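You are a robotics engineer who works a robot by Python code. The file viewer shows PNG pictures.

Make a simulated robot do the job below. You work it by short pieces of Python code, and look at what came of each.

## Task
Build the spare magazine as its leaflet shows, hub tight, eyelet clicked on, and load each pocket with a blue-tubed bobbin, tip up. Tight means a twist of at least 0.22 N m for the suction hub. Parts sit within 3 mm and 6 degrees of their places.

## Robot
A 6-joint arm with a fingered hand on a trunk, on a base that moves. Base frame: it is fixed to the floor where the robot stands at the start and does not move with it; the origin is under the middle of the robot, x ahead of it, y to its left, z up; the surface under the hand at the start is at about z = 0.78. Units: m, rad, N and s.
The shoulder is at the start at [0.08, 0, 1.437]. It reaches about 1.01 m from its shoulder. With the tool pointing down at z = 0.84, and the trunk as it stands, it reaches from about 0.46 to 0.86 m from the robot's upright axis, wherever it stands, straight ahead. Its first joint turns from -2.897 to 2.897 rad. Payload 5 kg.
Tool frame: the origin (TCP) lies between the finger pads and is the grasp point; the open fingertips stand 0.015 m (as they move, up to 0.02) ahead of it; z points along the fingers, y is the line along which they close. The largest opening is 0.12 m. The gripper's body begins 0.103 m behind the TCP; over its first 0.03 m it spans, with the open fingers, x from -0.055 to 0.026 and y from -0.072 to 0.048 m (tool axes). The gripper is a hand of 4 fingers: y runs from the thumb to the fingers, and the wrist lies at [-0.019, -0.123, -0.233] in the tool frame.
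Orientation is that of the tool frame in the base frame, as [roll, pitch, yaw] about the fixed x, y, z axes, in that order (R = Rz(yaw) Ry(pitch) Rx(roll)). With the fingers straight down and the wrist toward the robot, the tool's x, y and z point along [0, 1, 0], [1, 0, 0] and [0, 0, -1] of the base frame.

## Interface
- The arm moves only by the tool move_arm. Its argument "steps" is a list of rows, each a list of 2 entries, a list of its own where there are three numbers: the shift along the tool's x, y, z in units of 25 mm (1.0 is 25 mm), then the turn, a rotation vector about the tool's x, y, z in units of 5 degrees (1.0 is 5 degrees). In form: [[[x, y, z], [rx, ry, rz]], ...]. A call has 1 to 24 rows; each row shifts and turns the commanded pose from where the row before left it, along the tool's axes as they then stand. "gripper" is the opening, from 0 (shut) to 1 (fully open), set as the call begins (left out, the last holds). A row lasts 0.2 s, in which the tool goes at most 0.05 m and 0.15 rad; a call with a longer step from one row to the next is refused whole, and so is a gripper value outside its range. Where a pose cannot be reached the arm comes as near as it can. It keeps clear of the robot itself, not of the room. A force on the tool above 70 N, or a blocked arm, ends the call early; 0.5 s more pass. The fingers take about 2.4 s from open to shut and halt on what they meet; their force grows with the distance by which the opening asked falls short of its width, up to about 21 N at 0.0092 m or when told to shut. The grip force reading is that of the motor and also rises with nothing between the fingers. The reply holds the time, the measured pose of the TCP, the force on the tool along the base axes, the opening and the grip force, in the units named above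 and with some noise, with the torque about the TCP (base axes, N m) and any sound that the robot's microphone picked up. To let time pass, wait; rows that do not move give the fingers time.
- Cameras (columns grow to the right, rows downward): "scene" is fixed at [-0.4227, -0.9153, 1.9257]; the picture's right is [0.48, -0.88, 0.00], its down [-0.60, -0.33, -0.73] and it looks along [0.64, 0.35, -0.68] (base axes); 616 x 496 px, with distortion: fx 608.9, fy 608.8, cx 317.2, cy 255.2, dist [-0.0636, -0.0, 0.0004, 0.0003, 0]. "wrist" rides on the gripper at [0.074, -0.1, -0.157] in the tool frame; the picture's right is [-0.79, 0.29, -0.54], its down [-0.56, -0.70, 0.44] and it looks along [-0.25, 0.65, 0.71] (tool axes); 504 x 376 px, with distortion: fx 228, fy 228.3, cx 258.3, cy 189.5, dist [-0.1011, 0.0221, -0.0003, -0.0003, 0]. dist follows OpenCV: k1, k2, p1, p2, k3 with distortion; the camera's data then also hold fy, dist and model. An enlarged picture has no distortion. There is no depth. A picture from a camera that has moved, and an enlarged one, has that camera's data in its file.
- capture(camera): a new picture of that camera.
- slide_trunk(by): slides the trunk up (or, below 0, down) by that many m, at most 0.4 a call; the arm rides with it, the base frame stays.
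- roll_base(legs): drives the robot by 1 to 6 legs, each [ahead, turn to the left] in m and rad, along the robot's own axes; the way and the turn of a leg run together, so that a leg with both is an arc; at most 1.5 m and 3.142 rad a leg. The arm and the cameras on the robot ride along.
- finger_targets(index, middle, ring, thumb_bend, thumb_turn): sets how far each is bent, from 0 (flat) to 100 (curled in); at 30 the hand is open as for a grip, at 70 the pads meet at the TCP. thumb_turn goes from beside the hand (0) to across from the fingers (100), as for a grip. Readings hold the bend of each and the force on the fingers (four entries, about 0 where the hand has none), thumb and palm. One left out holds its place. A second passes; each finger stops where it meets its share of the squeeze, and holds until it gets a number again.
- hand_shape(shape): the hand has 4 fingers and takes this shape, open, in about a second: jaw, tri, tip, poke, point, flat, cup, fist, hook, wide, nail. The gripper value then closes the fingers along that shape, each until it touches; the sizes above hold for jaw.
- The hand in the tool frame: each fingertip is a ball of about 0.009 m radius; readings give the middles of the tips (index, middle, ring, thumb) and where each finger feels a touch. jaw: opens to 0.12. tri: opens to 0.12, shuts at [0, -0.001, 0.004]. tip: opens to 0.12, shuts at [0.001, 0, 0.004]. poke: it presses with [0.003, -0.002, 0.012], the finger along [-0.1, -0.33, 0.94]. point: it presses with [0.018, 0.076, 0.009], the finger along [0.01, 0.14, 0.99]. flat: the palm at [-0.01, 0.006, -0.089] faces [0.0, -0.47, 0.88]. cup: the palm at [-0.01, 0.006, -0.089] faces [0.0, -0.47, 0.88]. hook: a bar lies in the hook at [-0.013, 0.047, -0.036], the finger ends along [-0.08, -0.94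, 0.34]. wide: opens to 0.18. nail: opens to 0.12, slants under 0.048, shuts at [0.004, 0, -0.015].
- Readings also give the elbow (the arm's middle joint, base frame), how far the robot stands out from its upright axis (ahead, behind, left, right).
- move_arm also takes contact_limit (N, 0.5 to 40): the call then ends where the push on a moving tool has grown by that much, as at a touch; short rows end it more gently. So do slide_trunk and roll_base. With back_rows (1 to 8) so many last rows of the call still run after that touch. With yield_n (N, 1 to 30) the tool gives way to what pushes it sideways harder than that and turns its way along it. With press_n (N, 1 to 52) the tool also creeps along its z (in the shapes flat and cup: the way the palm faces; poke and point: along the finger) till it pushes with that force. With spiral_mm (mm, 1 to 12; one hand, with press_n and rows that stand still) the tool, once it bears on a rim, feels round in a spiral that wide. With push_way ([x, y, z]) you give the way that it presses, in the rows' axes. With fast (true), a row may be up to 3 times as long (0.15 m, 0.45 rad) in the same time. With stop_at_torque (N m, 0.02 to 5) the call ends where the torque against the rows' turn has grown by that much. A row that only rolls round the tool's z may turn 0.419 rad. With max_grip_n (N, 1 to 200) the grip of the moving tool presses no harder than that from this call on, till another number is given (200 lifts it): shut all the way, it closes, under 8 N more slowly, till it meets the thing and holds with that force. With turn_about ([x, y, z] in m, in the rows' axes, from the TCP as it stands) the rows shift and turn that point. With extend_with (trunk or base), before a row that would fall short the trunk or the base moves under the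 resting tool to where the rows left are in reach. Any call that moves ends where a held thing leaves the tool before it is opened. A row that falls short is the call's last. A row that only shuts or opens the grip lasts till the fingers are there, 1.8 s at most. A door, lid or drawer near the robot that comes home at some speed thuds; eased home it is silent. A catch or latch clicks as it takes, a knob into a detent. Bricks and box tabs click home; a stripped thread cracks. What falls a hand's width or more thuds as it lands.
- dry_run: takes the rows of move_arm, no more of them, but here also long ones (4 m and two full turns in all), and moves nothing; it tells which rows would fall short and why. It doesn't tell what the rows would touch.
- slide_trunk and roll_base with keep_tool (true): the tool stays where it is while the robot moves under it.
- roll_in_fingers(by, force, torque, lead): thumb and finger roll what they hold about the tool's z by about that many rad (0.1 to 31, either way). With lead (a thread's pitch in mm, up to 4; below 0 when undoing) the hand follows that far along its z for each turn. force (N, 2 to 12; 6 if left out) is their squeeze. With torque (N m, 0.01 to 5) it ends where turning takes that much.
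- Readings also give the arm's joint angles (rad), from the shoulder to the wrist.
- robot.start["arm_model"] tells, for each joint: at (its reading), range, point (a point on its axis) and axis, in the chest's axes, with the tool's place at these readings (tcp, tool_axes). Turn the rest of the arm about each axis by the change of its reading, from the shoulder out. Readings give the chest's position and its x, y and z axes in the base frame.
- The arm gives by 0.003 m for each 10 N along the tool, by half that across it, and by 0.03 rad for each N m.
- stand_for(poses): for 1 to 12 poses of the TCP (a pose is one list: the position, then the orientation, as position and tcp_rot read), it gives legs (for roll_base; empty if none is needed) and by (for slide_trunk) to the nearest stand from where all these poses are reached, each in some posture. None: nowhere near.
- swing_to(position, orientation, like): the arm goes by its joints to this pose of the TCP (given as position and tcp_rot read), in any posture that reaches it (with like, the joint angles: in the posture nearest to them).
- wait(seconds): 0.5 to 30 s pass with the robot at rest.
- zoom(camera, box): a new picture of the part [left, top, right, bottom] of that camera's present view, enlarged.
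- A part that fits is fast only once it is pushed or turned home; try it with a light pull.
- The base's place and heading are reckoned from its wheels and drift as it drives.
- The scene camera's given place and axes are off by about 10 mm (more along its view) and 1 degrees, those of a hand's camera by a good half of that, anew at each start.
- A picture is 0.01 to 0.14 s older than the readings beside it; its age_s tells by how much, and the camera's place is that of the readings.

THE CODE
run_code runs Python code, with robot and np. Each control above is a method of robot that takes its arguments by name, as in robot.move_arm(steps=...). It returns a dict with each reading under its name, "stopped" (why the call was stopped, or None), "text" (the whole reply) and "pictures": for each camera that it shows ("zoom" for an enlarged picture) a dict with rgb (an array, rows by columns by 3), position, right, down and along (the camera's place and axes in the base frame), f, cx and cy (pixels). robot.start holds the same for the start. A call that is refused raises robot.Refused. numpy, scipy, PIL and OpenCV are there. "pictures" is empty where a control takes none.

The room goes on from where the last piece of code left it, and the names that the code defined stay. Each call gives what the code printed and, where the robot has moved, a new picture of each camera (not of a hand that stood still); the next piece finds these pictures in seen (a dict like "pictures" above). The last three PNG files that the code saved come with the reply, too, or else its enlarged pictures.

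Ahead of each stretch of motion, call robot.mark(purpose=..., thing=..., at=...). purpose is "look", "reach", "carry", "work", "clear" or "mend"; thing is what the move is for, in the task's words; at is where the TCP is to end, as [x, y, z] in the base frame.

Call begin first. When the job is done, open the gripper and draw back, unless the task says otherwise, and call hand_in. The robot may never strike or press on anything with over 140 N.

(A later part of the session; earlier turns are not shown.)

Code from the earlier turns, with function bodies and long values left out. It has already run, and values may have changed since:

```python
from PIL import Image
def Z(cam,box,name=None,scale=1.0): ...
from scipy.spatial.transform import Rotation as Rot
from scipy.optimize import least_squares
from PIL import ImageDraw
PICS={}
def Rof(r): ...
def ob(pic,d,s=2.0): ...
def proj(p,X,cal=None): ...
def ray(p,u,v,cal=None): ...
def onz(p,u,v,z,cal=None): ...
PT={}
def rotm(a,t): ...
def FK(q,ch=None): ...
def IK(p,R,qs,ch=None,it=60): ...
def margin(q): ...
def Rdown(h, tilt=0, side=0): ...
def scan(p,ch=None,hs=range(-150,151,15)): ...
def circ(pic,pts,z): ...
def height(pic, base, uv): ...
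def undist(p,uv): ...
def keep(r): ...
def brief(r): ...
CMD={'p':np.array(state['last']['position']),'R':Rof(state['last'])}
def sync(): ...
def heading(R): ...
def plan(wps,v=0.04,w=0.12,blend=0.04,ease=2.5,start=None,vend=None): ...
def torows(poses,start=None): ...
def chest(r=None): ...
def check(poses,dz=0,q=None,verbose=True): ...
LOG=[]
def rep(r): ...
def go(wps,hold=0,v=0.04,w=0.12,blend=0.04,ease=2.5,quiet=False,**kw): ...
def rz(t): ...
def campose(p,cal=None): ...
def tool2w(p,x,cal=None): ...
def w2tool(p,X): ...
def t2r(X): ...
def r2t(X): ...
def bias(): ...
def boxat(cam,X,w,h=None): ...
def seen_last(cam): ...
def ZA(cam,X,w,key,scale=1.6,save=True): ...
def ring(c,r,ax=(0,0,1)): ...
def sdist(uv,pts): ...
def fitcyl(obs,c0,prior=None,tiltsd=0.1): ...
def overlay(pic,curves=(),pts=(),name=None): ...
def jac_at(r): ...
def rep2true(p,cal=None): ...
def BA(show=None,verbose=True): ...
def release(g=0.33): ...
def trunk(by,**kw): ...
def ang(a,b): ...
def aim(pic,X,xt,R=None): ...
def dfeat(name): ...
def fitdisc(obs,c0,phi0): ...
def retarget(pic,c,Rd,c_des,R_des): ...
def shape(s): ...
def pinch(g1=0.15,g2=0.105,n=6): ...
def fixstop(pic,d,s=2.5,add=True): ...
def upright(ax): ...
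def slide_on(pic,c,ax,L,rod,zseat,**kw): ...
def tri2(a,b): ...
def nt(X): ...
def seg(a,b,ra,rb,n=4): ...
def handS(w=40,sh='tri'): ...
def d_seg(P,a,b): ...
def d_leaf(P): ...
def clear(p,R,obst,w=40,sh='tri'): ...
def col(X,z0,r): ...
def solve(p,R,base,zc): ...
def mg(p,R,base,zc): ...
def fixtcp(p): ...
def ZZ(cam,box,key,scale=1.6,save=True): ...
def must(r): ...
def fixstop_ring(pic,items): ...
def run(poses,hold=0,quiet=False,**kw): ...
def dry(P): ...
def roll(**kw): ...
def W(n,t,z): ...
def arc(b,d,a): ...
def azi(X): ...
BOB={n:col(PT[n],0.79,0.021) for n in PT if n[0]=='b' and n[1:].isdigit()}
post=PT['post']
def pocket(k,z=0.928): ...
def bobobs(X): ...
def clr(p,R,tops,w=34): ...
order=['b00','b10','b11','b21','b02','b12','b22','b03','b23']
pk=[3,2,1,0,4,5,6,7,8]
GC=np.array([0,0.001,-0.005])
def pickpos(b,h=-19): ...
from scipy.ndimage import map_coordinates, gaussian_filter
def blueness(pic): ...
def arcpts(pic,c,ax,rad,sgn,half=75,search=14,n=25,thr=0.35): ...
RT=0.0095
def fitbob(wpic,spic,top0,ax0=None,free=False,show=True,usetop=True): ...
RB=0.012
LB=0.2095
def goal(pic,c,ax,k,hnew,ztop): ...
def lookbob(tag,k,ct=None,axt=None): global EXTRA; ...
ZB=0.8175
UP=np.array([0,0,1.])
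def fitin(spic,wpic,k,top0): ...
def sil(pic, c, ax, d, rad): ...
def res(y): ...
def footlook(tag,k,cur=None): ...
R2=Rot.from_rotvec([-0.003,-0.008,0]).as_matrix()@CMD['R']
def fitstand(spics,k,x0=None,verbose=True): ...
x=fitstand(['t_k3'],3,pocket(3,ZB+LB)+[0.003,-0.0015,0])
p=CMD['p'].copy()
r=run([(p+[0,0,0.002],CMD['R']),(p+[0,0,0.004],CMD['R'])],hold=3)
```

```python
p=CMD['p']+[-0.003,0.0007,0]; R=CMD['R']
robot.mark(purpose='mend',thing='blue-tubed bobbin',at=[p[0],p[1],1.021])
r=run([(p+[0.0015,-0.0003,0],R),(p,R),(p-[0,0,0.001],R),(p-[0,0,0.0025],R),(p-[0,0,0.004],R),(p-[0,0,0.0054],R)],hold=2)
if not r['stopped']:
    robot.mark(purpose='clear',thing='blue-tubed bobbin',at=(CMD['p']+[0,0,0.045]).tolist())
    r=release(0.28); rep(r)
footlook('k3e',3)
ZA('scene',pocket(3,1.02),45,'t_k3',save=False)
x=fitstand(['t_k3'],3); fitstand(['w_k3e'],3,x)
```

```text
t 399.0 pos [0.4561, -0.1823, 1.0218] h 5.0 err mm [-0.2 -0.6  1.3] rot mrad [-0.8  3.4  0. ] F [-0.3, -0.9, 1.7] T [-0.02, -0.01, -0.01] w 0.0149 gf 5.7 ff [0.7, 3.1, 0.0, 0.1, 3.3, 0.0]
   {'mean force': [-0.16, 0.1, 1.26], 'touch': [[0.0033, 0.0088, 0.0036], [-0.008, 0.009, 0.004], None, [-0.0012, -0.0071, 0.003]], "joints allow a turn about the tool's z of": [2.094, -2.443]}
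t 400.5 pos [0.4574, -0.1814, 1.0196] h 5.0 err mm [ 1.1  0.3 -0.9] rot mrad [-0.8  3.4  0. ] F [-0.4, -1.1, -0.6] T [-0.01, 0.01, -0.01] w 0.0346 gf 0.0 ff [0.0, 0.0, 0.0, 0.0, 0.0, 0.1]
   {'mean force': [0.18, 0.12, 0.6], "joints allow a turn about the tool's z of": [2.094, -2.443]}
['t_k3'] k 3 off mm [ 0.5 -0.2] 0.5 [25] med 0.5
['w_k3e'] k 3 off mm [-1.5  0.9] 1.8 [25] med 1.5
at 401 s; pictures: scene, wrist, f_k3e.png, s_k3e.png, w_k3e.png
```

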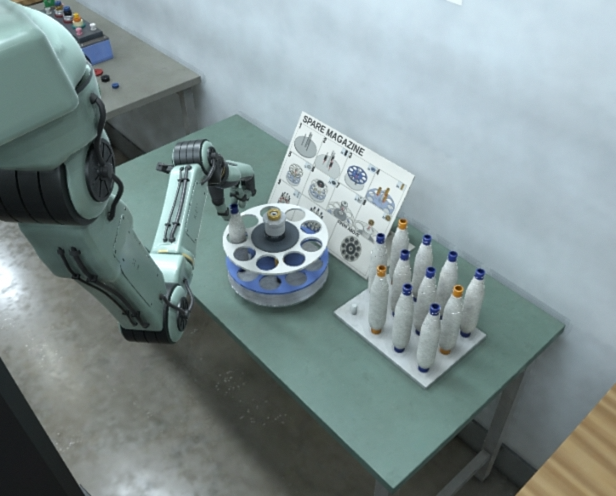

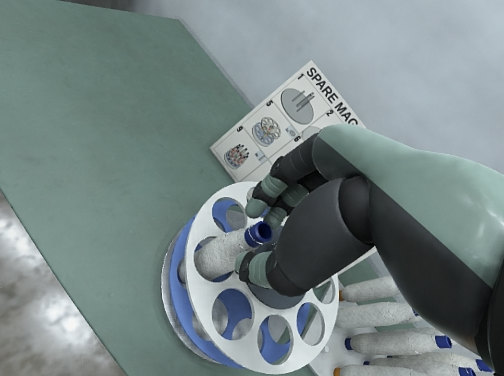

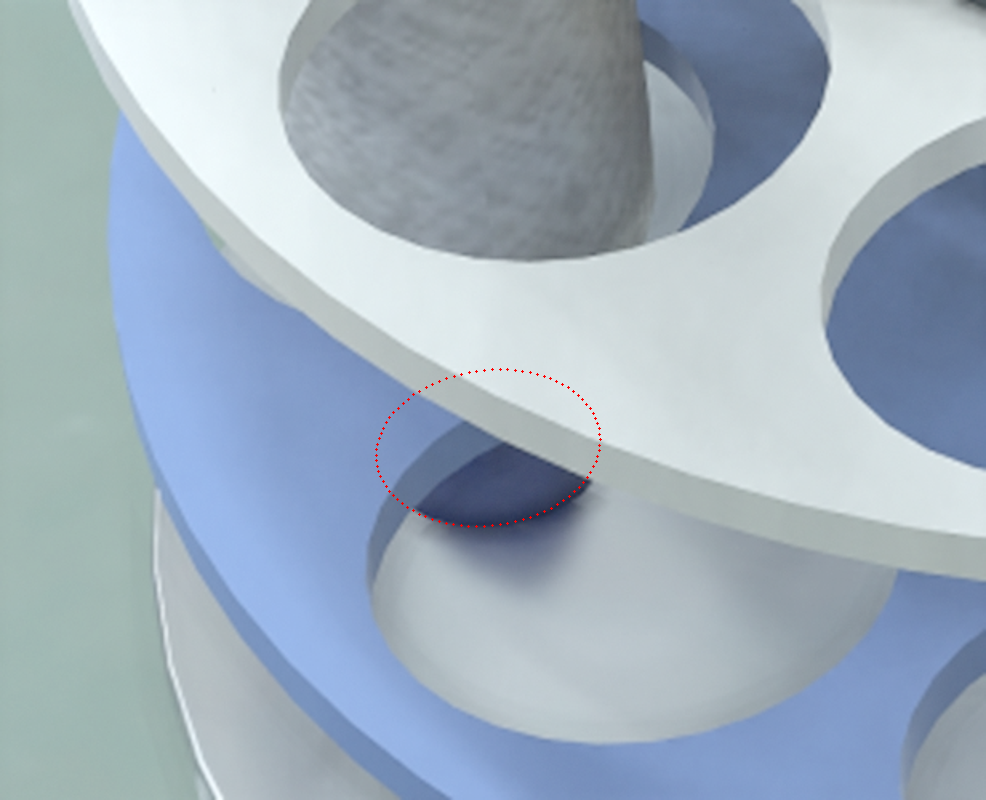

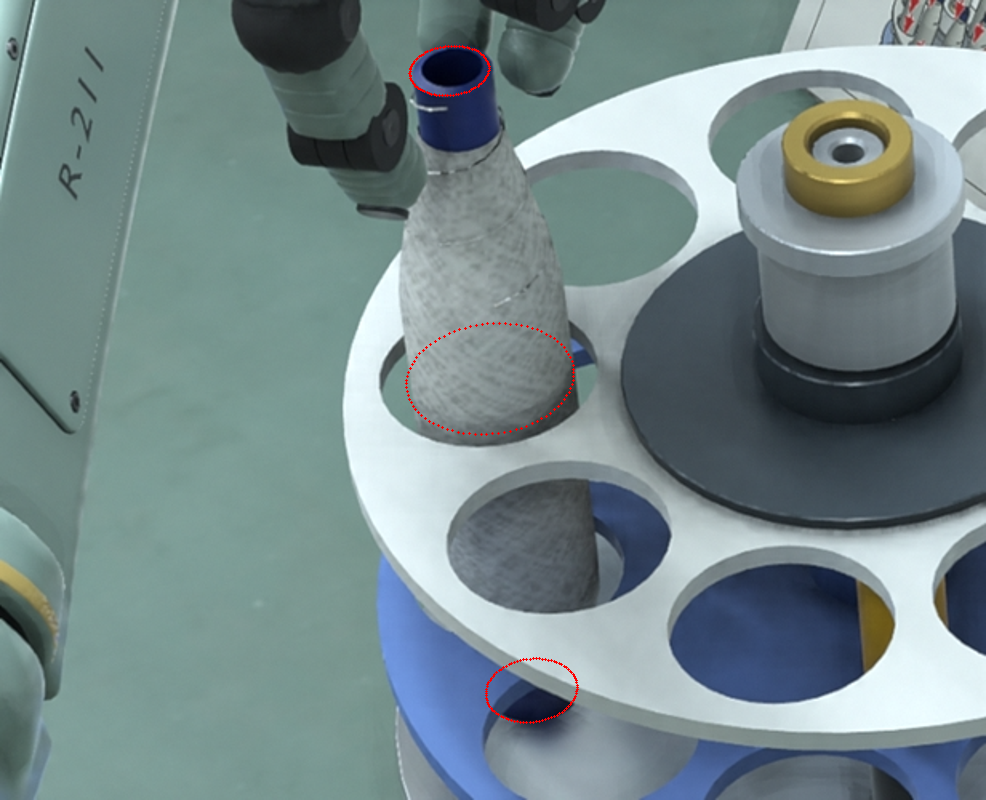

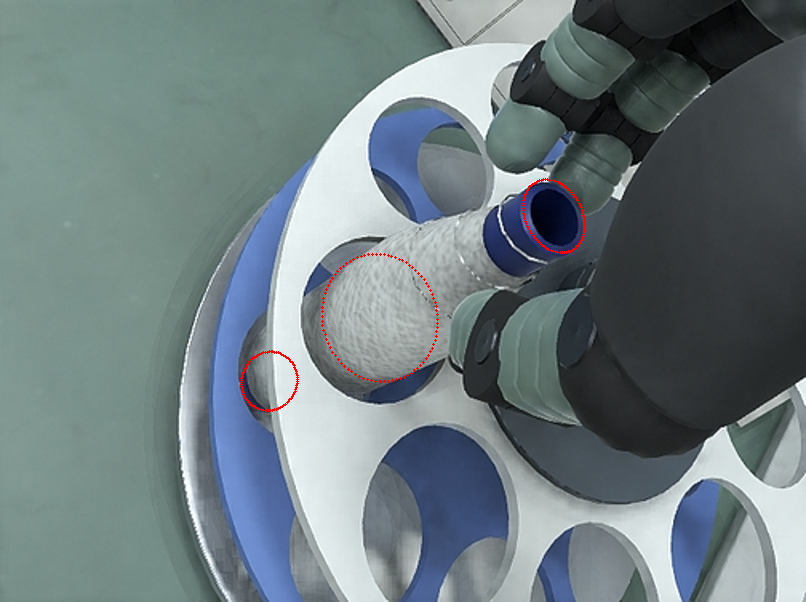

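```python
LOADED={3:x}
LEFT={n:PT[n] for n in BOB if n!='b00'}
def pathclear(P,held=False,w=34):
    tops={**{str(k):v for k,v in LOADED.items()},**LEFT}; worst=(None,999)
    for p,R in P:
        X=r2t(p)
        near={n:t for n,t in tops.items() if np.linalg.norm(t[:2]-X[:2])<0.16}
        if not near: continue
        if held:
            foot=X[2]+0.004-LB
            for n,t in near.items():
                d=np.linalg.norm(t[:2]-X[:2])-0.042; dz=foot-t[2]
                cl=(max(d,dz) if dz<0 or d<0 else np.hypot(d,dz))*1e3
                if cl<worst[1]: worst=(n,round(cl))
        else:
            cl=clr(X,R,near,w)
            if cl[1]<worst[1]: worst=cl
    if held:
        for p,R in P:
            X=r2t(p); d=np.linalg.norm(post[:2]-X[:2])-0.049; dz=X[2]+0.004-LB-1.001
            cl=(max(d,dz) if dz<0 or d<0 else np.hypot(d,dz))*1e3
            if cl<worst[1]: worst=('hub',round(cl))
    return worst
def reach(b,h=-19,dryrun=False):
    g=pickpos(b,h); p=CMD['p'].copy()
    P=plan([(np.r_[p[:2],1.078],None),(np.r_[g[:2],1.066],h),(g,h)],v=0.036,blend=0.026,ease=3)
    print('clearance',pathclear(P)); m,e,_=check(P)
    if dryrun: return
    assert e<2e-3 and pathclear(P)[1]>=4
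    robot.mark(purpose='reach',thing='blue-tubed bobbin',at=g.tolist())
    r=run(P)
    if r['stopped'] and 'left the tool' in r['stopped']: print('spurious stop'); return r
    ZZ('wrist',[200,185,320,275],'w_'+b,save=False); ZA('scene',PT[b],60,'s_'+b,save=False)
    overlay('w_'+b,[ring(tool2w('w_'+b,GC),RT,UP)],name='w_'+b)
    overlay('s_'+b,[ring(PT[b],RT,UP)],name='s_'+b)
    print('in tool (model)',np.round(w2tool('w_'+b,PT[b])*1e3,1))
    xx=tool2w('w_'+b,GC); xx[2]=PT[b][2]
    for search in (25,10,6):
        q=arcpts('w_'+b,xx,UP,RT,1,half=95,search=search)
        if len(q)<5: break
        s=least_squares(lambda y:sdist(proj('w_'+b,ring(np.r_[y,xx[2]],RT,UP)),q)/2,xx[:2],x_scale=0.001,loss='soft_l1'); xx[:2]=s.x
    print('in tool (seen)',np.round(w2tool('w_'+b,xx)*1e3,1),len(q))
    return r
r=reach('b10')
```

```text
clearance ('3', 5)
rows 17 margin 0.59 err 0.0000 dq 0.07 elbow low [ 0.0224 -0.3438  1.1727] q end [ 0.0009  0.4229  0.      1.3437 -0.0955 -1.1277  0.1564]
t 404.2 pos [0.5551, -0.5219, 0.9963] h -18.6 err mm [ 1.7 -0.1 -1.6] rot mrad [3.7 7.8 7.8] F [-0.4, -0.9, -0.4] T [-0.03, 0.01, 0.0] w 0.0345 gf 0.2 ff [0.0, 0.1, 0.1, 0.1, 0.0, 0.0]
   {"joints allow a turn about the tool's z of": [1.396, -1.396]}
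in tool (model) [-0.6 -1.2 -6.1]
in tool (seen) [ 0.3 -1.8 -6. ] 25
at 404 s; pictures: scene, wrist, w_b10.png, s_b10.png
```

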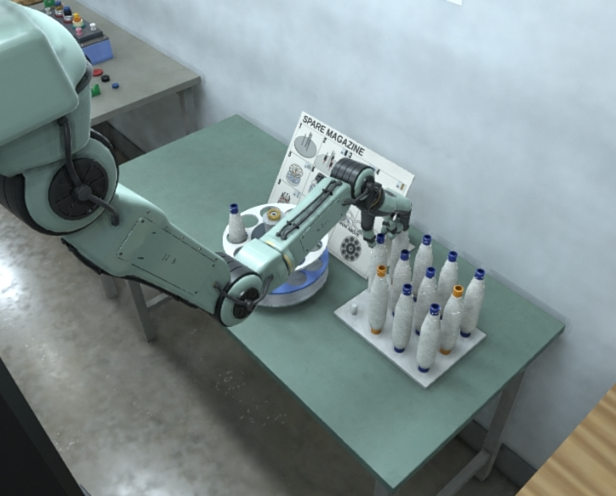

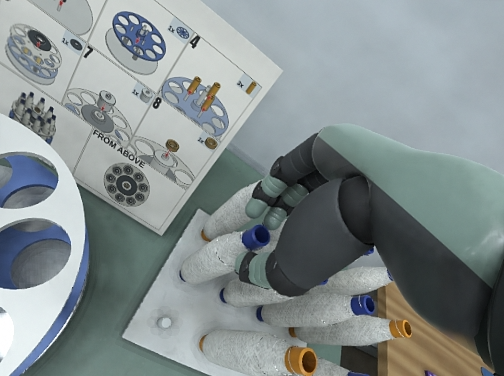

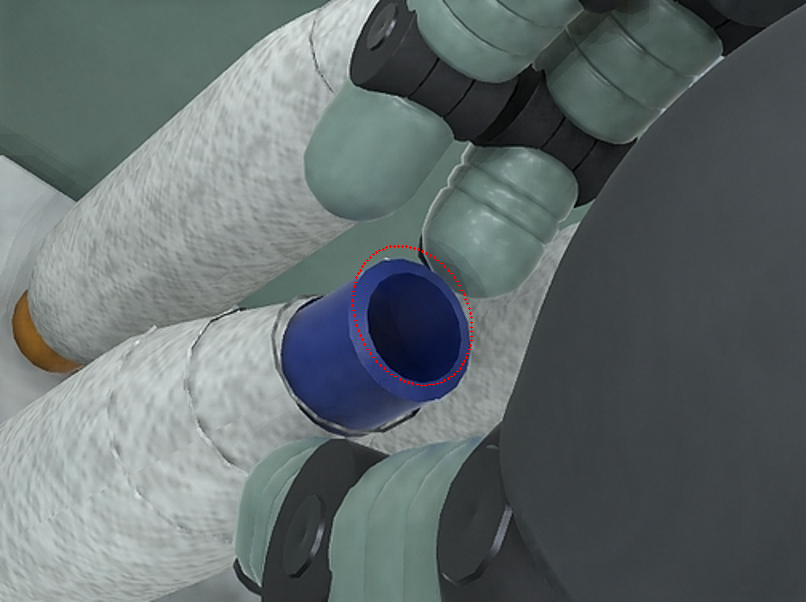

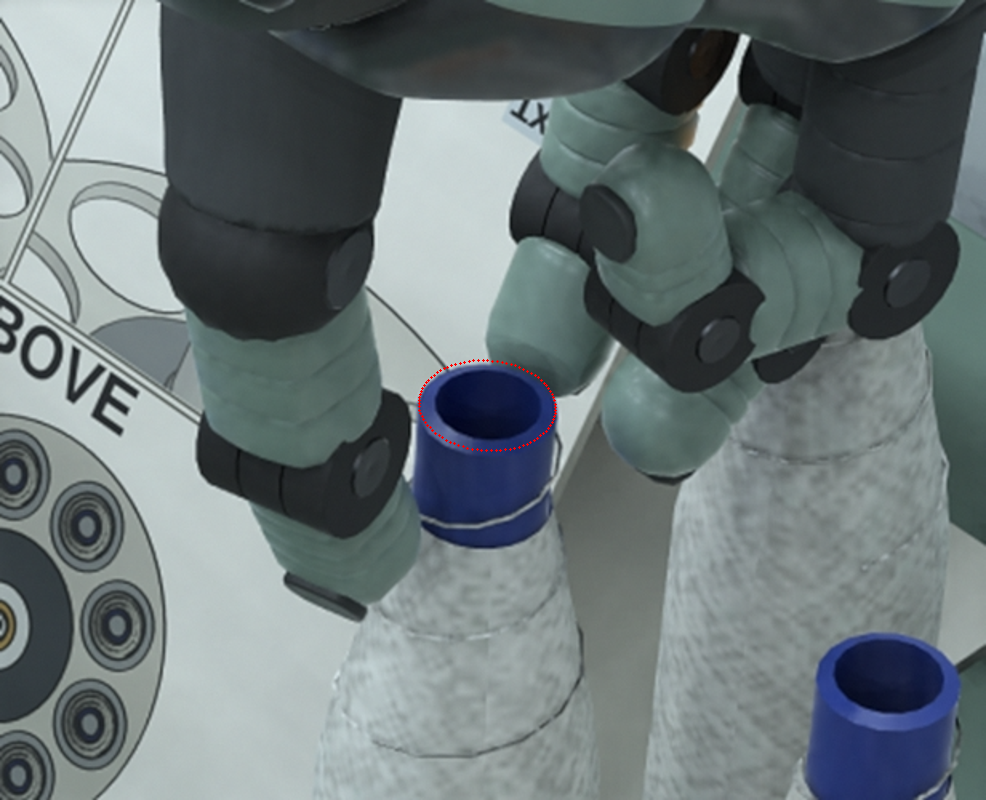

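```python
def grab(dxy=(0,0),g2=0.088):
    p=CMD['p']+CMD['R']@np.r_[dxy,0]
    r=run([(p,CMD['R'])] if np.linalg.norm(dxy)>0 else [],hold=1,gripper=0.125,max_grip_n=8)
    r=run([],hold=2,gripper=g2,max_grip_n=8)
    return r
def carry(b,k,h,vias,zl,dryrun=False,v=0.036):
    p=CMD['p'].copy(); R=Rdown(h)
    K=t2r(pocket(k,1.155))-R@GC
    n=len(vias); h0=heading(CMD['R'])
    wps=[(np.r_[p[:2],zl],None)]+[(t2r(x),h0+(h-h0)*(i+1)/(n+1)) for i,x in enumerate(vias)]+[(np.r_[K[:2],max(vias[-1][2] if vias else zl,1.165)],R),(K,R)]
    P=plan(wps,v=v,blend=0.045,ease=3.5)
    LEFT.pop(b,None)
    cl=pathclear(P,held=True); print('clearance',cl); m,e,_=check(P)
    if dryrun: return P
    assert e<2e-3 and cl[1]>=15
    robot.mark(purpose='carry',thing='blue-tubed bobbin',at=np.r_[K[:2],1.022].tolist())
    r=run(P,hold=1 if len(P)<24 else 0)
    return r
r=grab((0,-0.0022)); ZP=r['position'][2]
if r['finger forces'][4]>2:
    r=carry('b10',2,5,[(0.59,-0.25,1.175)],1.17)
    c,ax=lookbob('k2',2)
```

```text
t 405.1 pos [0.5527, -0.5224, 0.997] h -18.4 err mm [ 1.4 -1.3 -0.9] rot mrad [4.6 4.3 9.8] F [-0.1, 0.1, -0.2] T [0.02, 0.01, 0.01] w 0.0153 gf 0.0 ff [0.1, 0.1, 0.0, 0.0, 0.1, 0.1]
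   {"joints allow a turn about the tool's z of": [1.396, -1.396]}
t 406.2 pos [0.5528, -0.5224, 0.9969] h -18.4 err mm [ 1.5 -1.3 -1. ] rot mrad [4.6 4.3 9.8] F [-0.3, 0.0, 0.7] T [-0.01, 0.03, -0.01] w 0.0138 gf 7.7 ff [2.4, 3.1, 0.0, 0.0, 5.2, 0.0]
   {'mean force': [0.04, 0.0, -0.01], 'touch': [[0.0076, 0.0077, 0.0044], [-0.0063, 0.0094, 0.0051], None, [-0.0011, -0.0071, 0.0023]], "joints allow a turn about the tool's z of": [1.396, -1.396]}
clearance ('3', 21)
rows 20 margin 0.42 err 0.0000 dq 0.09 elbow low [ 0.0943 -0.4362  1.2017] q end [-0.5594  0.5249  0.      1.6389 -0.1702 -1.5382  0.2358]
t 410.9 pos [0.5234, -0.1717, 1.1485] h 5.4 err mm [ 1.6  0.2 -1.5] rot mrad [0.8 2.7 6.9] F [0.0, 0.1, -1.7] T [0.0, -0.02, 0.01] w 0.0106 gf 2.7 ff [2.2, 2.1, 0.0, 0.0, 3.4, 0.0]
   {'touch': [[0.0068, 0.0078, 0.0049], [-0.0059, 0.0094, 0.0043], None, [-0.0013, -0.0065, 0.0032]], "joints allow a turn about the tool's z of": [1.571, -2.094]}
top [ 0.5176 -0.178   1.1538] in tool [ 0.6  1.  -3.6] bottom off mm [3.4 4.9] bottom in tool [  5.4   4.4 205.8] L,RB [0.2095 0.012 ] pts [13, 22, 25, 14] med res 0.5
top-pocket mm [ 0.5 -0.6] bottom-pocket [ 3.9  4.2 16.4]
at 411 s; pictures: scene, wrist, w_k2.png, s_k2.png
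```

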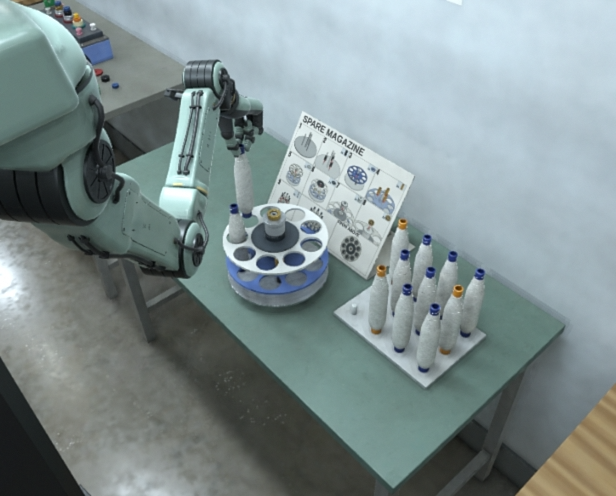

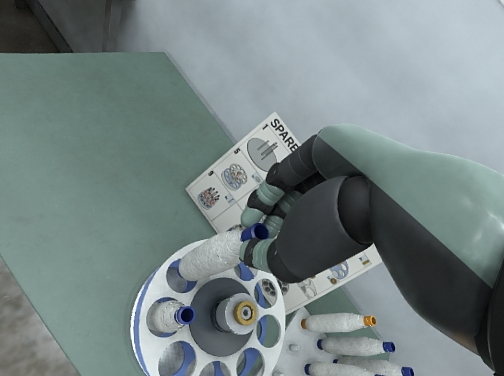

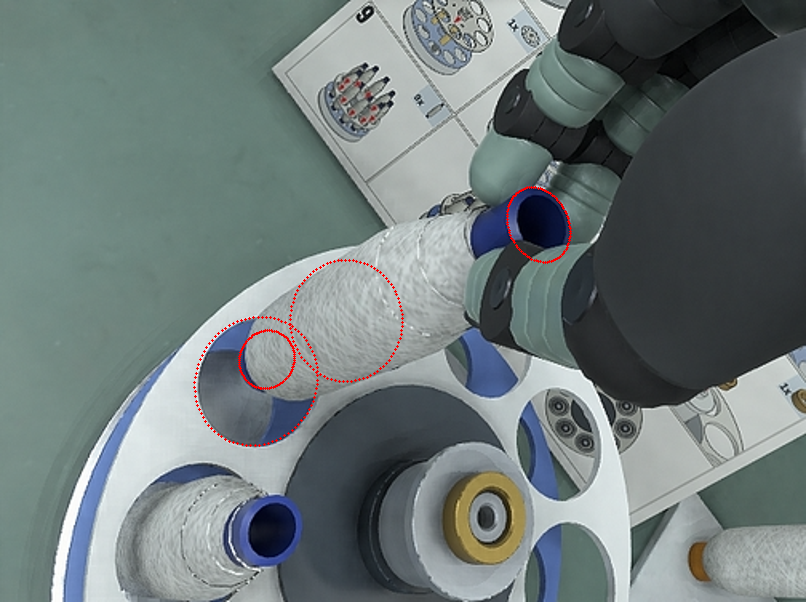

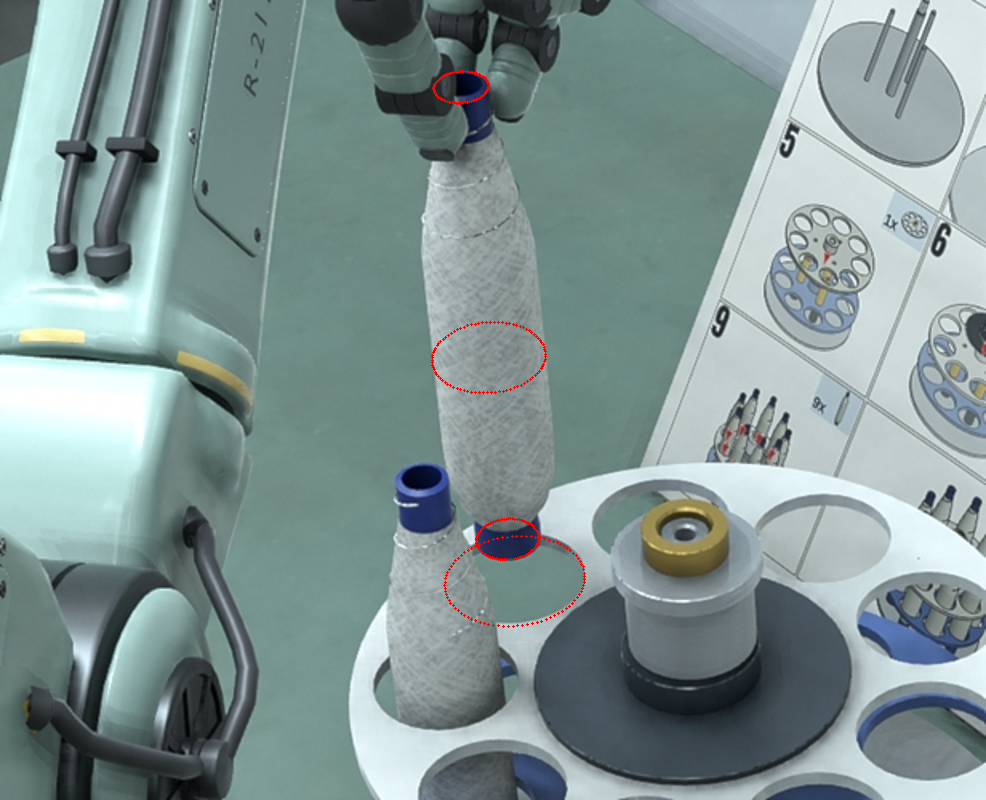

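```python
RBODY=0.021
def visible(pic,X,k):
    pos,_=campose(PICS[pic],None); d=pos-X
    for z0 in (0.928,0.923,0.861,0.856):
        if X[2]<z0:
            q=X+d*(z0-X[2])/d[2]
            if np.linalg.norm(q[:2]-post[:2])<0.131 and min(np.linalg.norm(q[:2]-pocket(j)[:2]) for j in range(9))>0.0255: return False
    segs=[(t[:2],0.024,t[2]-0.03) for j,t in LOADED.items() if j!=k]+[(t[:2],0.013,t[2]) for j,t in LOADED.items() if j!=k]+[(post[:2],0.03,0.992),(post[:2],0.017,1.002)]
    u=d[:2]/np.linalg.norm(d[:2])
    for c2,r_,zt in segs:
        s=(c2-X[:2])@u; l=abs(u[0]*(c2-X[:2])[1]-u[1]*(c2-X[:2])[0])
        if s>0 and l<r_:
            s0=max(s-np.sqrt(r_**2-l**2),0)
            if X[2]+s0*d[2]/np.linalg.norm(d[:2])<zt: return False
    return True
def silX(pic,c,ax,d,sg,rad=None):
    pos,_=campose(PICS[pic],None); X=c-ax*d; v=pos-X; v=v-ax*(v@ax); D=np.linalg.norm(v); v/=D; n=np.cross(ax,v)
    rad=RBODY if rad is None else rad; ca=rad/D
    return X+rad*(ca*v+sg*np.sqrt(1-ca*ca)*n)
def siledges(pic,c,ax,k,search):
    p=PICS[pic]; s=p['scale']; im=[gaussian_filter(p['rgb'][...,j].astype(float),0.8) for j in range(3)]; out=[]
    for sg in (1,-1):
        for d in np.arange(0.075,0.176,0.004):
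            X=silX(pic,c,ax,d,sg)
            if not visible(pic,X,k): continue
            u=proj(pic,X); t=proj(pic,silX(pic,c,ax,d+0.002,sg))-u; t/=np.linalg.norm(t); n=np.array([t[1],-t[0]])
            if n@(u-proj(pic,c-ax*d))<0: n=-n
            ss=np.arange(-search,search+.1,0.5); q=u+ss[:,None,None]*n+np.arange(-3,3.1,1.5)[None,:,None]*t
            v=np.stack([map_coordinates(a,[(q[...,1]+.5)/s-.5,(q[...,0]+.5)/s-.5],order=1,mode='nearest').mean(1) for a in im],1)
            g=np.linalg.norm(v[4:]-v[:-4],axis=1); j=g.argmax()
            if g[j]>14 and 0<j<len(g)-1: out.append((d,sg,u+ss[j+2]*n,n))
    return out
def fitbody(wpic,spic,k,c0,ax0,extra=(),show=True):
    x=np.r_[c0,ax0[:2]/ax0[2],RBODY]
    for search in (14,7,5):
        ax=np.r_[x[3:5],1]; ax/=np.linalg.norm(ax)
        E=[(p,siledges(p,x[:3],ax,k,search)) for p in (wpic,spic)+tuple(extra)]
        T=[(p,arcpts(p,x[:3],ax,RT,1,half=80,search=min(search,9))) for p in (wpic,spic)]
        def res(y):
            a=np.r_[y[3:5],1]; a/=np.linalg.norm(a); r=[]
            for p,e in E: r.append(np.array([(proj(p,silX(p,y[:3],a,d,sg,y[5]))-u)@n for d,sg,u,n in e])/2)
            for p,q in T:
                if len(q)>3: r.append(sdist(proj(p,ring(y[:3],RT,a)),q)/3)
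            r.append((y[:3]-c0)/0.001); r.append((y[3:5]-ax0[:2])/0.03); r.append([(y[5]-RBODY)/0.0002])
            return np.concatenate(r)
        s=least_squares(res,x,x_scale=[.001]*3+[.01]*2+[.001],loss='soft_l1',f_scale=0.6,max_nfev=12); x=s.x
    ax=np.r_[x[3:5],1]; ax/=np.linalg.norm(ax); c=x[:3]
    print('top off',np.round((c-pocket(k,ZB+LB))*1e3,1),'foot off',np.round((c-ax*LB-pocket(k,ZB))*1e3,1),'tool',np.round(w2tool(wpic,c)*1e3,1),np.round(w2tool(wpic,c-ax*LB)*1e3,1),'r %.4f'%x[5],[(sum(q[1]>0 for q in e),sum(q[1]<0 for q in e)) for p,e in E],'med %.1f'%(2*np.median(np.abs(s.fun))))
    if show:
        for p,e in E:
            overlay(p,[ring(c,RT,ax),ring(c-ax*LB,RB,ax),ring(pocket(k),0.02715,UP)],name=p)
            im=Image.open(p+'.png'); dr=ImageDraw.Draw(im)
            for d,sg,u,n in e: dr.ellipse([u[0]-1.5,u[1]-1.5,u[0]+1.5,u[1]+1.5],fill=(0,255,0))
            im.save(p+'.png')
    return c,ax
c_,ax_=fitbody('w_k2','s_k2',2,c,ax)
```

```text
top off [  0.6  -0.6 126.6] foot off [  3.    3.7 126.6] tool [ 0.6  1.2 -3.4] [  4.9   3.5 206. ] r 0.0207 [(26, 25), (24, 23)] med 0.3
at 411 s; pictures: w_k2.png, s_k2.png
```

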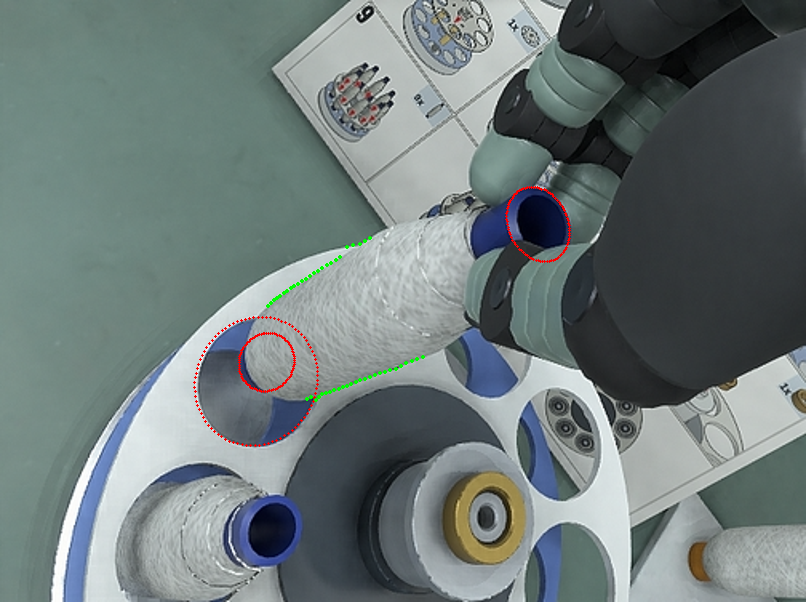

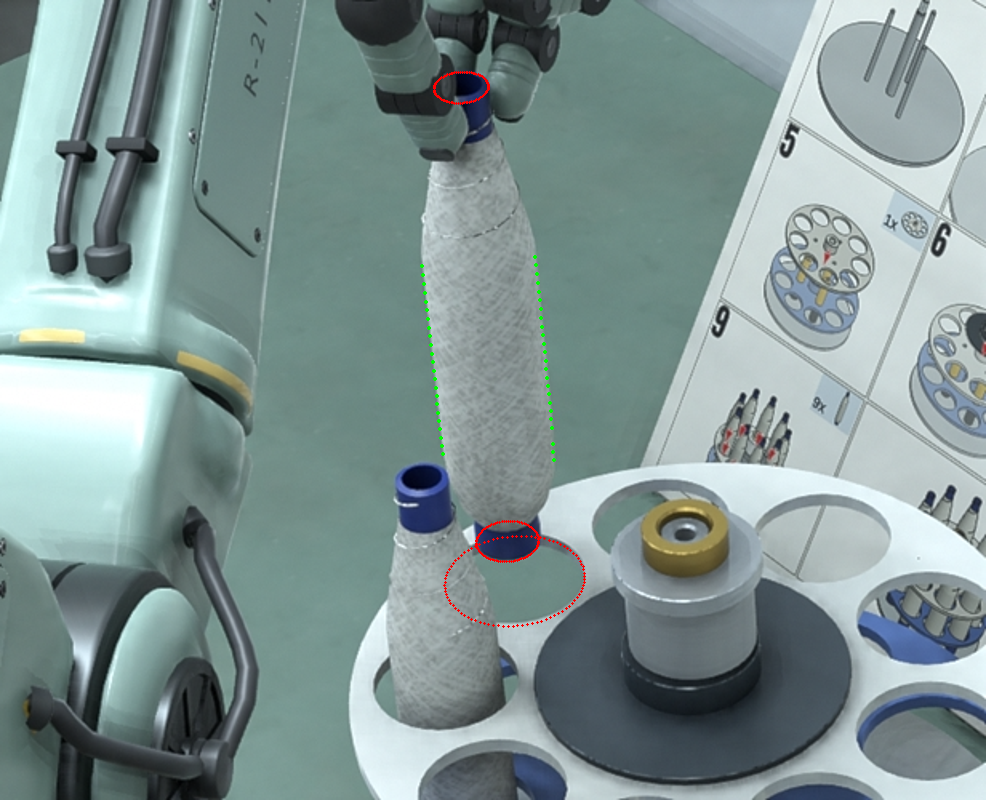

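```python
def lower(pic,c,ax,k,gap=0.005):
    p1,R1=goal(pic,c,ax,k,heading(CMD['R']),ZB+LB+gap); p=CMD['p']
    ct=w2tool(pic,c); at=w2tool(pic,c+ax)-ct
    r=go([(np.r_[p1[:2],p[2]-0.02],R1),(p1,R1)],v=0.02,blend=0.01,ease=3,hold=1)
    tag='k%dd'%k
    ZZ('wrist',[140,180,310,310],'w_'+tag,save=False); ZA('scene',pocket(k,0.94),105,'s_'+tag,save=False)
    c0=tool2w('w_'+tag,ct); a0=tool2w('w_'+tag,ct+at)-c0
    print('expected foot',np.round((c0-a0*LB-pocket(k,ZB))*1e3,1))
    return fitbody('w_'+tag,'s_'+tag,k,c0,a0)
c,ax=lower('w_k2',(c+c_)/2,(ax+ax_)/2,2)
```

```text
t 413.6 pos [0.5206, -0.1709, 1.0274] h 5.4 err mm [-0.6  0.4 -0.9] rot mrad [5.5 2.4 7.7] F [0.5, -0.5, -2.1] T [-0.01, 0.0, 0.0] w 0.0117 gf 3.0 ff [1.1, 0.6, 0.1, 0.0, 1.8, 0.0]
   {'touch': [[0.0069, 0.0077, 0.0054], [-0.0063, 0.009, 0.0042], None, [0.0003, -0.0069, 0.0035]], "joints allow a turn about the tool's z of": [1.396, -1.745]}
expected foot [-0.4  2.1  5.6]
top off [-0.   0.9  2.5] foot off [-0.3  0.5  2.5] tool [ 0.5  0.9 -0.4] [  3.6   4.  209. ] r 0.0205 [(11, 14), (10, 0)] med 0.5
at 414 s; pictures: scene, wrist, w_k2d.png, s_k2d.png
```

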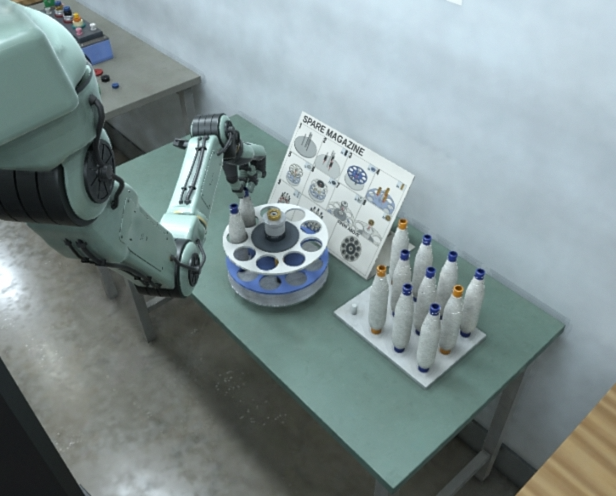

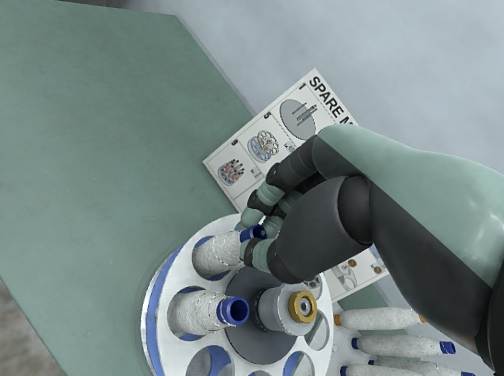

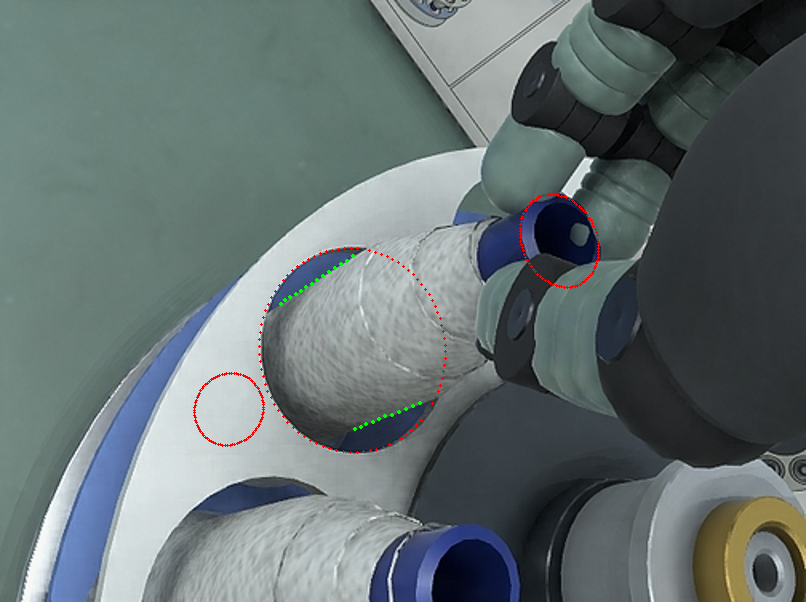

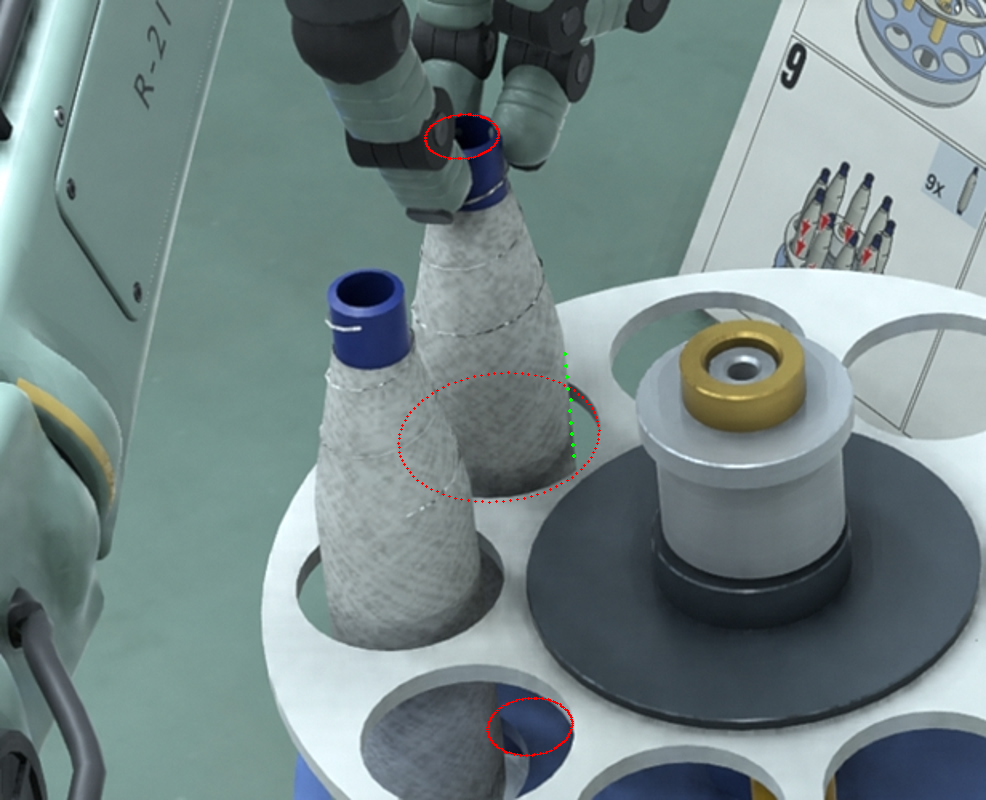

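```python
def setdown(k,c,ax,press=0.0013,fix=True):
    foot=c-ax*LB; d=(pocket(k,ZB)-foot); gap=-d[2]
    dxy=np.r_[d[:2],0]*(1.0 if fix and np.linalg.norm(d[:2])>0.0009 else 0)
    p=CMD['p'].copy(); R=CMD['R']; tot=max(gap,0)+press; n=max(3,int(np.ceil(tot/0.0016)))
    P=[(p+dxy*min(1,(i+1)/2)-[0,0,tot*(i+1)/n],R) for i in range(n)]
    r=run(P,hold=2)
    if r['stopped'] and 'left the tool' not in r['stopped']: return r
    if r.get('mean force',[0,0,0])[2]<-0.1:
        print('not yet resting'); return r
    return letgo(k)
def letgo(k):
    robot.mark(purpose='clear',thing='blue-tubed bobbin',at=CMD['p'].tolist())
    r=release(0.28); rep(r)
    tag='k%de'%k
    ZZ('wrist',[140,180,310,310],'w_'+tag,save=False); ZA('scene',pocket(k,0.94),105,'s_'+tag,save=False)
    ZA('scene',pocket(k,1.02),45,'t_k%d'%k,save=False)
    x=fitstand(['t_k%d'%k],k); fitstand(['w_'+tag],k,x); LOADED[k]=x
    fitbody('w_'+tag,'s_'+tag,k,x,UP)
    return r
r=setdown(2,c,ax)
```

```text
t 415.1 pos [0.5204, -0.1724, 1.0244] h 5.4 err mm [-0.8 -1.1 -0.1] rot mrad [5.5 2.4 7.7] F [0.1, -0.2, 1.3] T [0.02, -0.02, 0.03] w 0.0082 gf 0.4 ff [1.1, 0.8, 0.0, 0.0, 1.0, 0.1]
   {'mean force': [-0.17, 0.18, 1.35], 'touch': [[0.0063, 0.0082, 0.0049], [-0.0062, 0.0083, 0.0048], None, [0.0003, -0.0071, 0.004]], "joints allow a turn about the tool's z of": [1.396, -1.745]}
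t 416.6 pos [0.5212, -0.1715, 1.024] h 5.4 err mm [-0.  -0.2 -0.5] rot mrad [5.5 2.4 7.7] F [-0.5, 0.3, 0.1] T [0.01, -0.01, -0.01] w 0.0315 gf 0.1 ff [0.1, 0.0, 0.0, 0.0, 0.0, 0.0]
   {'mean force': [0.11, -0.19, 0.31], "joints allow a turn about the tool's z of": [1.396, -1.745]}
['t_k2'] k 2 off mm [-3.7 -0.3] 3.7 [16] med 0.2
['w_k2e'] k 2 off mm [-3.6  0.8] 3.7 [25] med 0.3
top off [-2.7  0.2 -1.2] foot off [-7.8  0.2 -1.2] tool [-0.8 -1.8 -0.6] [  3.3  -3.8 208.8] r 0.0216 [(2, 9), (6, 0)] med 0.3
at 417 s; pictures: scene, wrist, w_k2e.png, s_k2e.png
```

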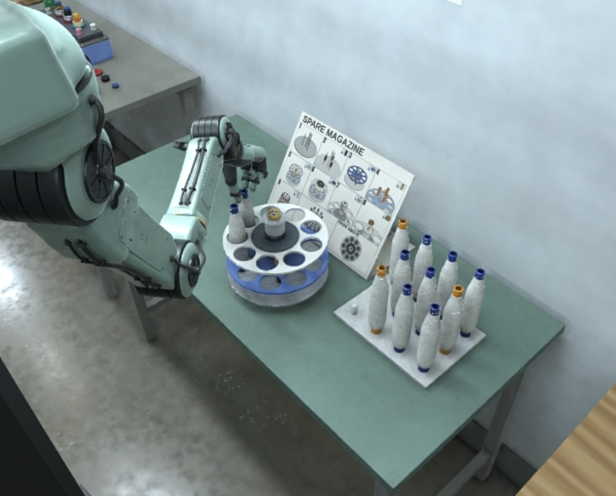

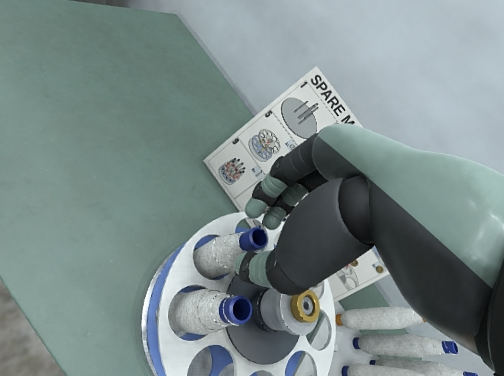

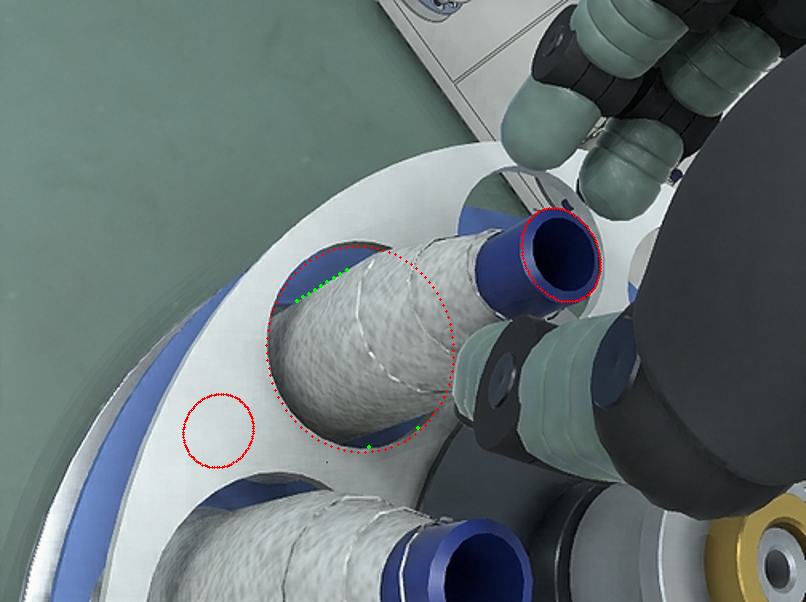

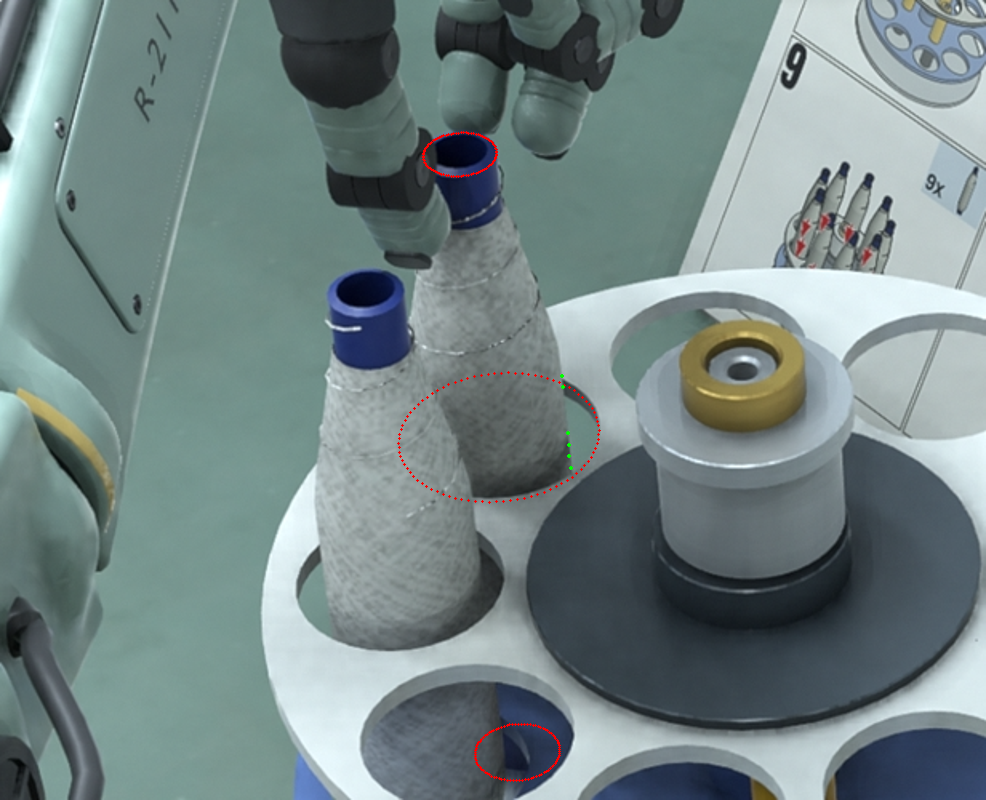

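```python
GC=np.array([0,0.001,-0.010])
x=LOADED[2].copy(); print(w2tool('w_k2e',x)*1e3)
g=aim('w_k2e',x,GC); print(g-CMD['p'])
for w in (34,28,24): print(w,clr(r2t(g),CMD['R'],{3:LOADED[3]},w))
left=dict(LEFT); loaded=dict(LOADED)
for b,k in list(zip(order,pk))[2:]:
    del left[b]
    print(b,[(h,)+clr(PT[b]-[0,0,0.010],Rdown(h),left) for h in (-30,-19,-5)])
    X=pocket(k,1.027)
    print('   k',k,[(h,)+clr(X-[0,0,0.012],Rdown(h),loaded) for h in (-20,-10,0,10,20)])
    loaded[k]=X
for l in LOG[-7:]: print(l['position'],l['fingertips'],l['gripper_width'],l['finger forces'])
```

```text
[-1.23   -2.8734 -1.8051]
[-0.0039 -0.0018 -0.0081]
34 (3, 2)
28 (3, 4)
24 (3, 6)
b11 [(-30, 'b21', 8), (-19, 'b21', 11), (-5, 'b21', 7)]
   k 1 [(-20, 2, 9), (-10, 2, 12), (0, 2, 17), (10, 2, 23), (20, 2, 30)]
b21 [(-30, 'b22', 30), (-19, 'b22', 35), (-5, 'b22', 38)]
   k 0 [(-20, 1, 29), (-10, 1, 34), (0, 1, 39), (10, 1, 42), (20, 1, 37)]
b02 [(-30, 'b12', 8), (-19, 'b12', 11), (-5, 'b12', 8)]
   k 4 [(-20, 3, 28), (-10, 3, 24), (0, 3, 17), (10, 3, 10), (20, 3, 3)]
b12 [(-30, 'b22', 8), (-19, 'b22', 11), (-5, 'b22', 7)]
   k 5 [(-20, 4, 39), (-10, 4, 42), (0, 4, 37), (10, 4, 33), (20, 4, 28)]
b22 [(-30, 'b23', 30), (-19, 'b23', 34), (-5, 'b23', 37)]
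   k 6 [(-20, 5, 16), (-10, 5, 22), (0, 5, 29), (10, 5, 34), (20, 5, 39)]
b03 [(-30, 'b13', 8), (-19, 'b13', 11), (-5, 'b13', 8)]
   k 7 [(-20, 6, 7), (-10, 6, 6), (0, 6, 7), (10, 6, 11), (20, 6, 16)]
b23 [(-30, 'b13', 17), (-19, 'b13', 16), (-5, 'b13', 18)]
   k 8 [(-20, 7, 29), (-10, 7, 22), (0, 7, 16), (10, 7, 11), (20, 7, 7)]
[0.5551, -0.5219, 0.9963] [[0.011, 0.0267, 0.005], [-0.0125, 0.0256, 0.0055], [-0.0335, -0.0078, -0.0659], [-0.0002, -0.0278, 0.0032]] 0.0345 [0.0, 0.1, 0.1, 0.1, 0.0, 0.0]
[0.5527, -0.5224, 0.997] [[0.0121, 0.016, 0.0048], [-0.0122, 0.0168, 0.0046], [-0.0335, -0.0078, -0.0659], [-0.0001, -0.0179, 0.0041]] 0.0153 [0.1, 0.1, 0.0, 0.0, 0.1, 0.1]
[0.5528, -0.5224, 0.9969] [[0.0111, 0.0135, 0.0042], [-0.0109, 0.0147, 0.0039], [-0.0329, -0.0065, -0.0738], [0.0001, -0.015, 0.0032]] 0.0138 [2.4, 3.1, 0.0, 0.0, 5.2, 0.0]
[0.5234, -0.1717, 1.1485] [[0.0119, 0.0128, 0.0038], [-0.0103, 0.0147, 0.005], [-0.0321, -0.0073, -0.074], [0.0001, -0.015, 0.0032]] 0.0106 [2.2, 2.1, 0.0, 0.0, 3.4, 0.0]
[0.5206, -0.1709, 1.0274] [[0.0106, 0.0121, 0.0042], [-0.0103, 0.0147, 0.005], [-0.0336, -0.0072, -0.0726], [0.0004, -0.0147, 0.0027]] 0.0117 [1.1, 0.6, 0.1, 0.0, 1.8, 0.0]
[0.5204, -0.1724, 1.0244] [[0.0107, 0.0126, 0.0045], [-0.0108, 0.014, 0.0058], [-0.0334, -0.008, -0.067], [0.0001, -0.0145, 0.0039]] 0.0082 [1.1, 0.8, 0.0, 0.0, 1.0, 0.1]
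[0.5212, -0.1715, 1.024] [[0.0112, 0.0264, 0.0048], [-0.0113, 0.0261, 0.0058], [-0.0332, -0.0078, -0.0656], [-0.0001, -0.027, 0.0038]] 0.0315 [0.1, 0.0, 0.0, 0.0, 0.0, 0.0]
at 417 s; pictures: none, as the robot has not moved
```

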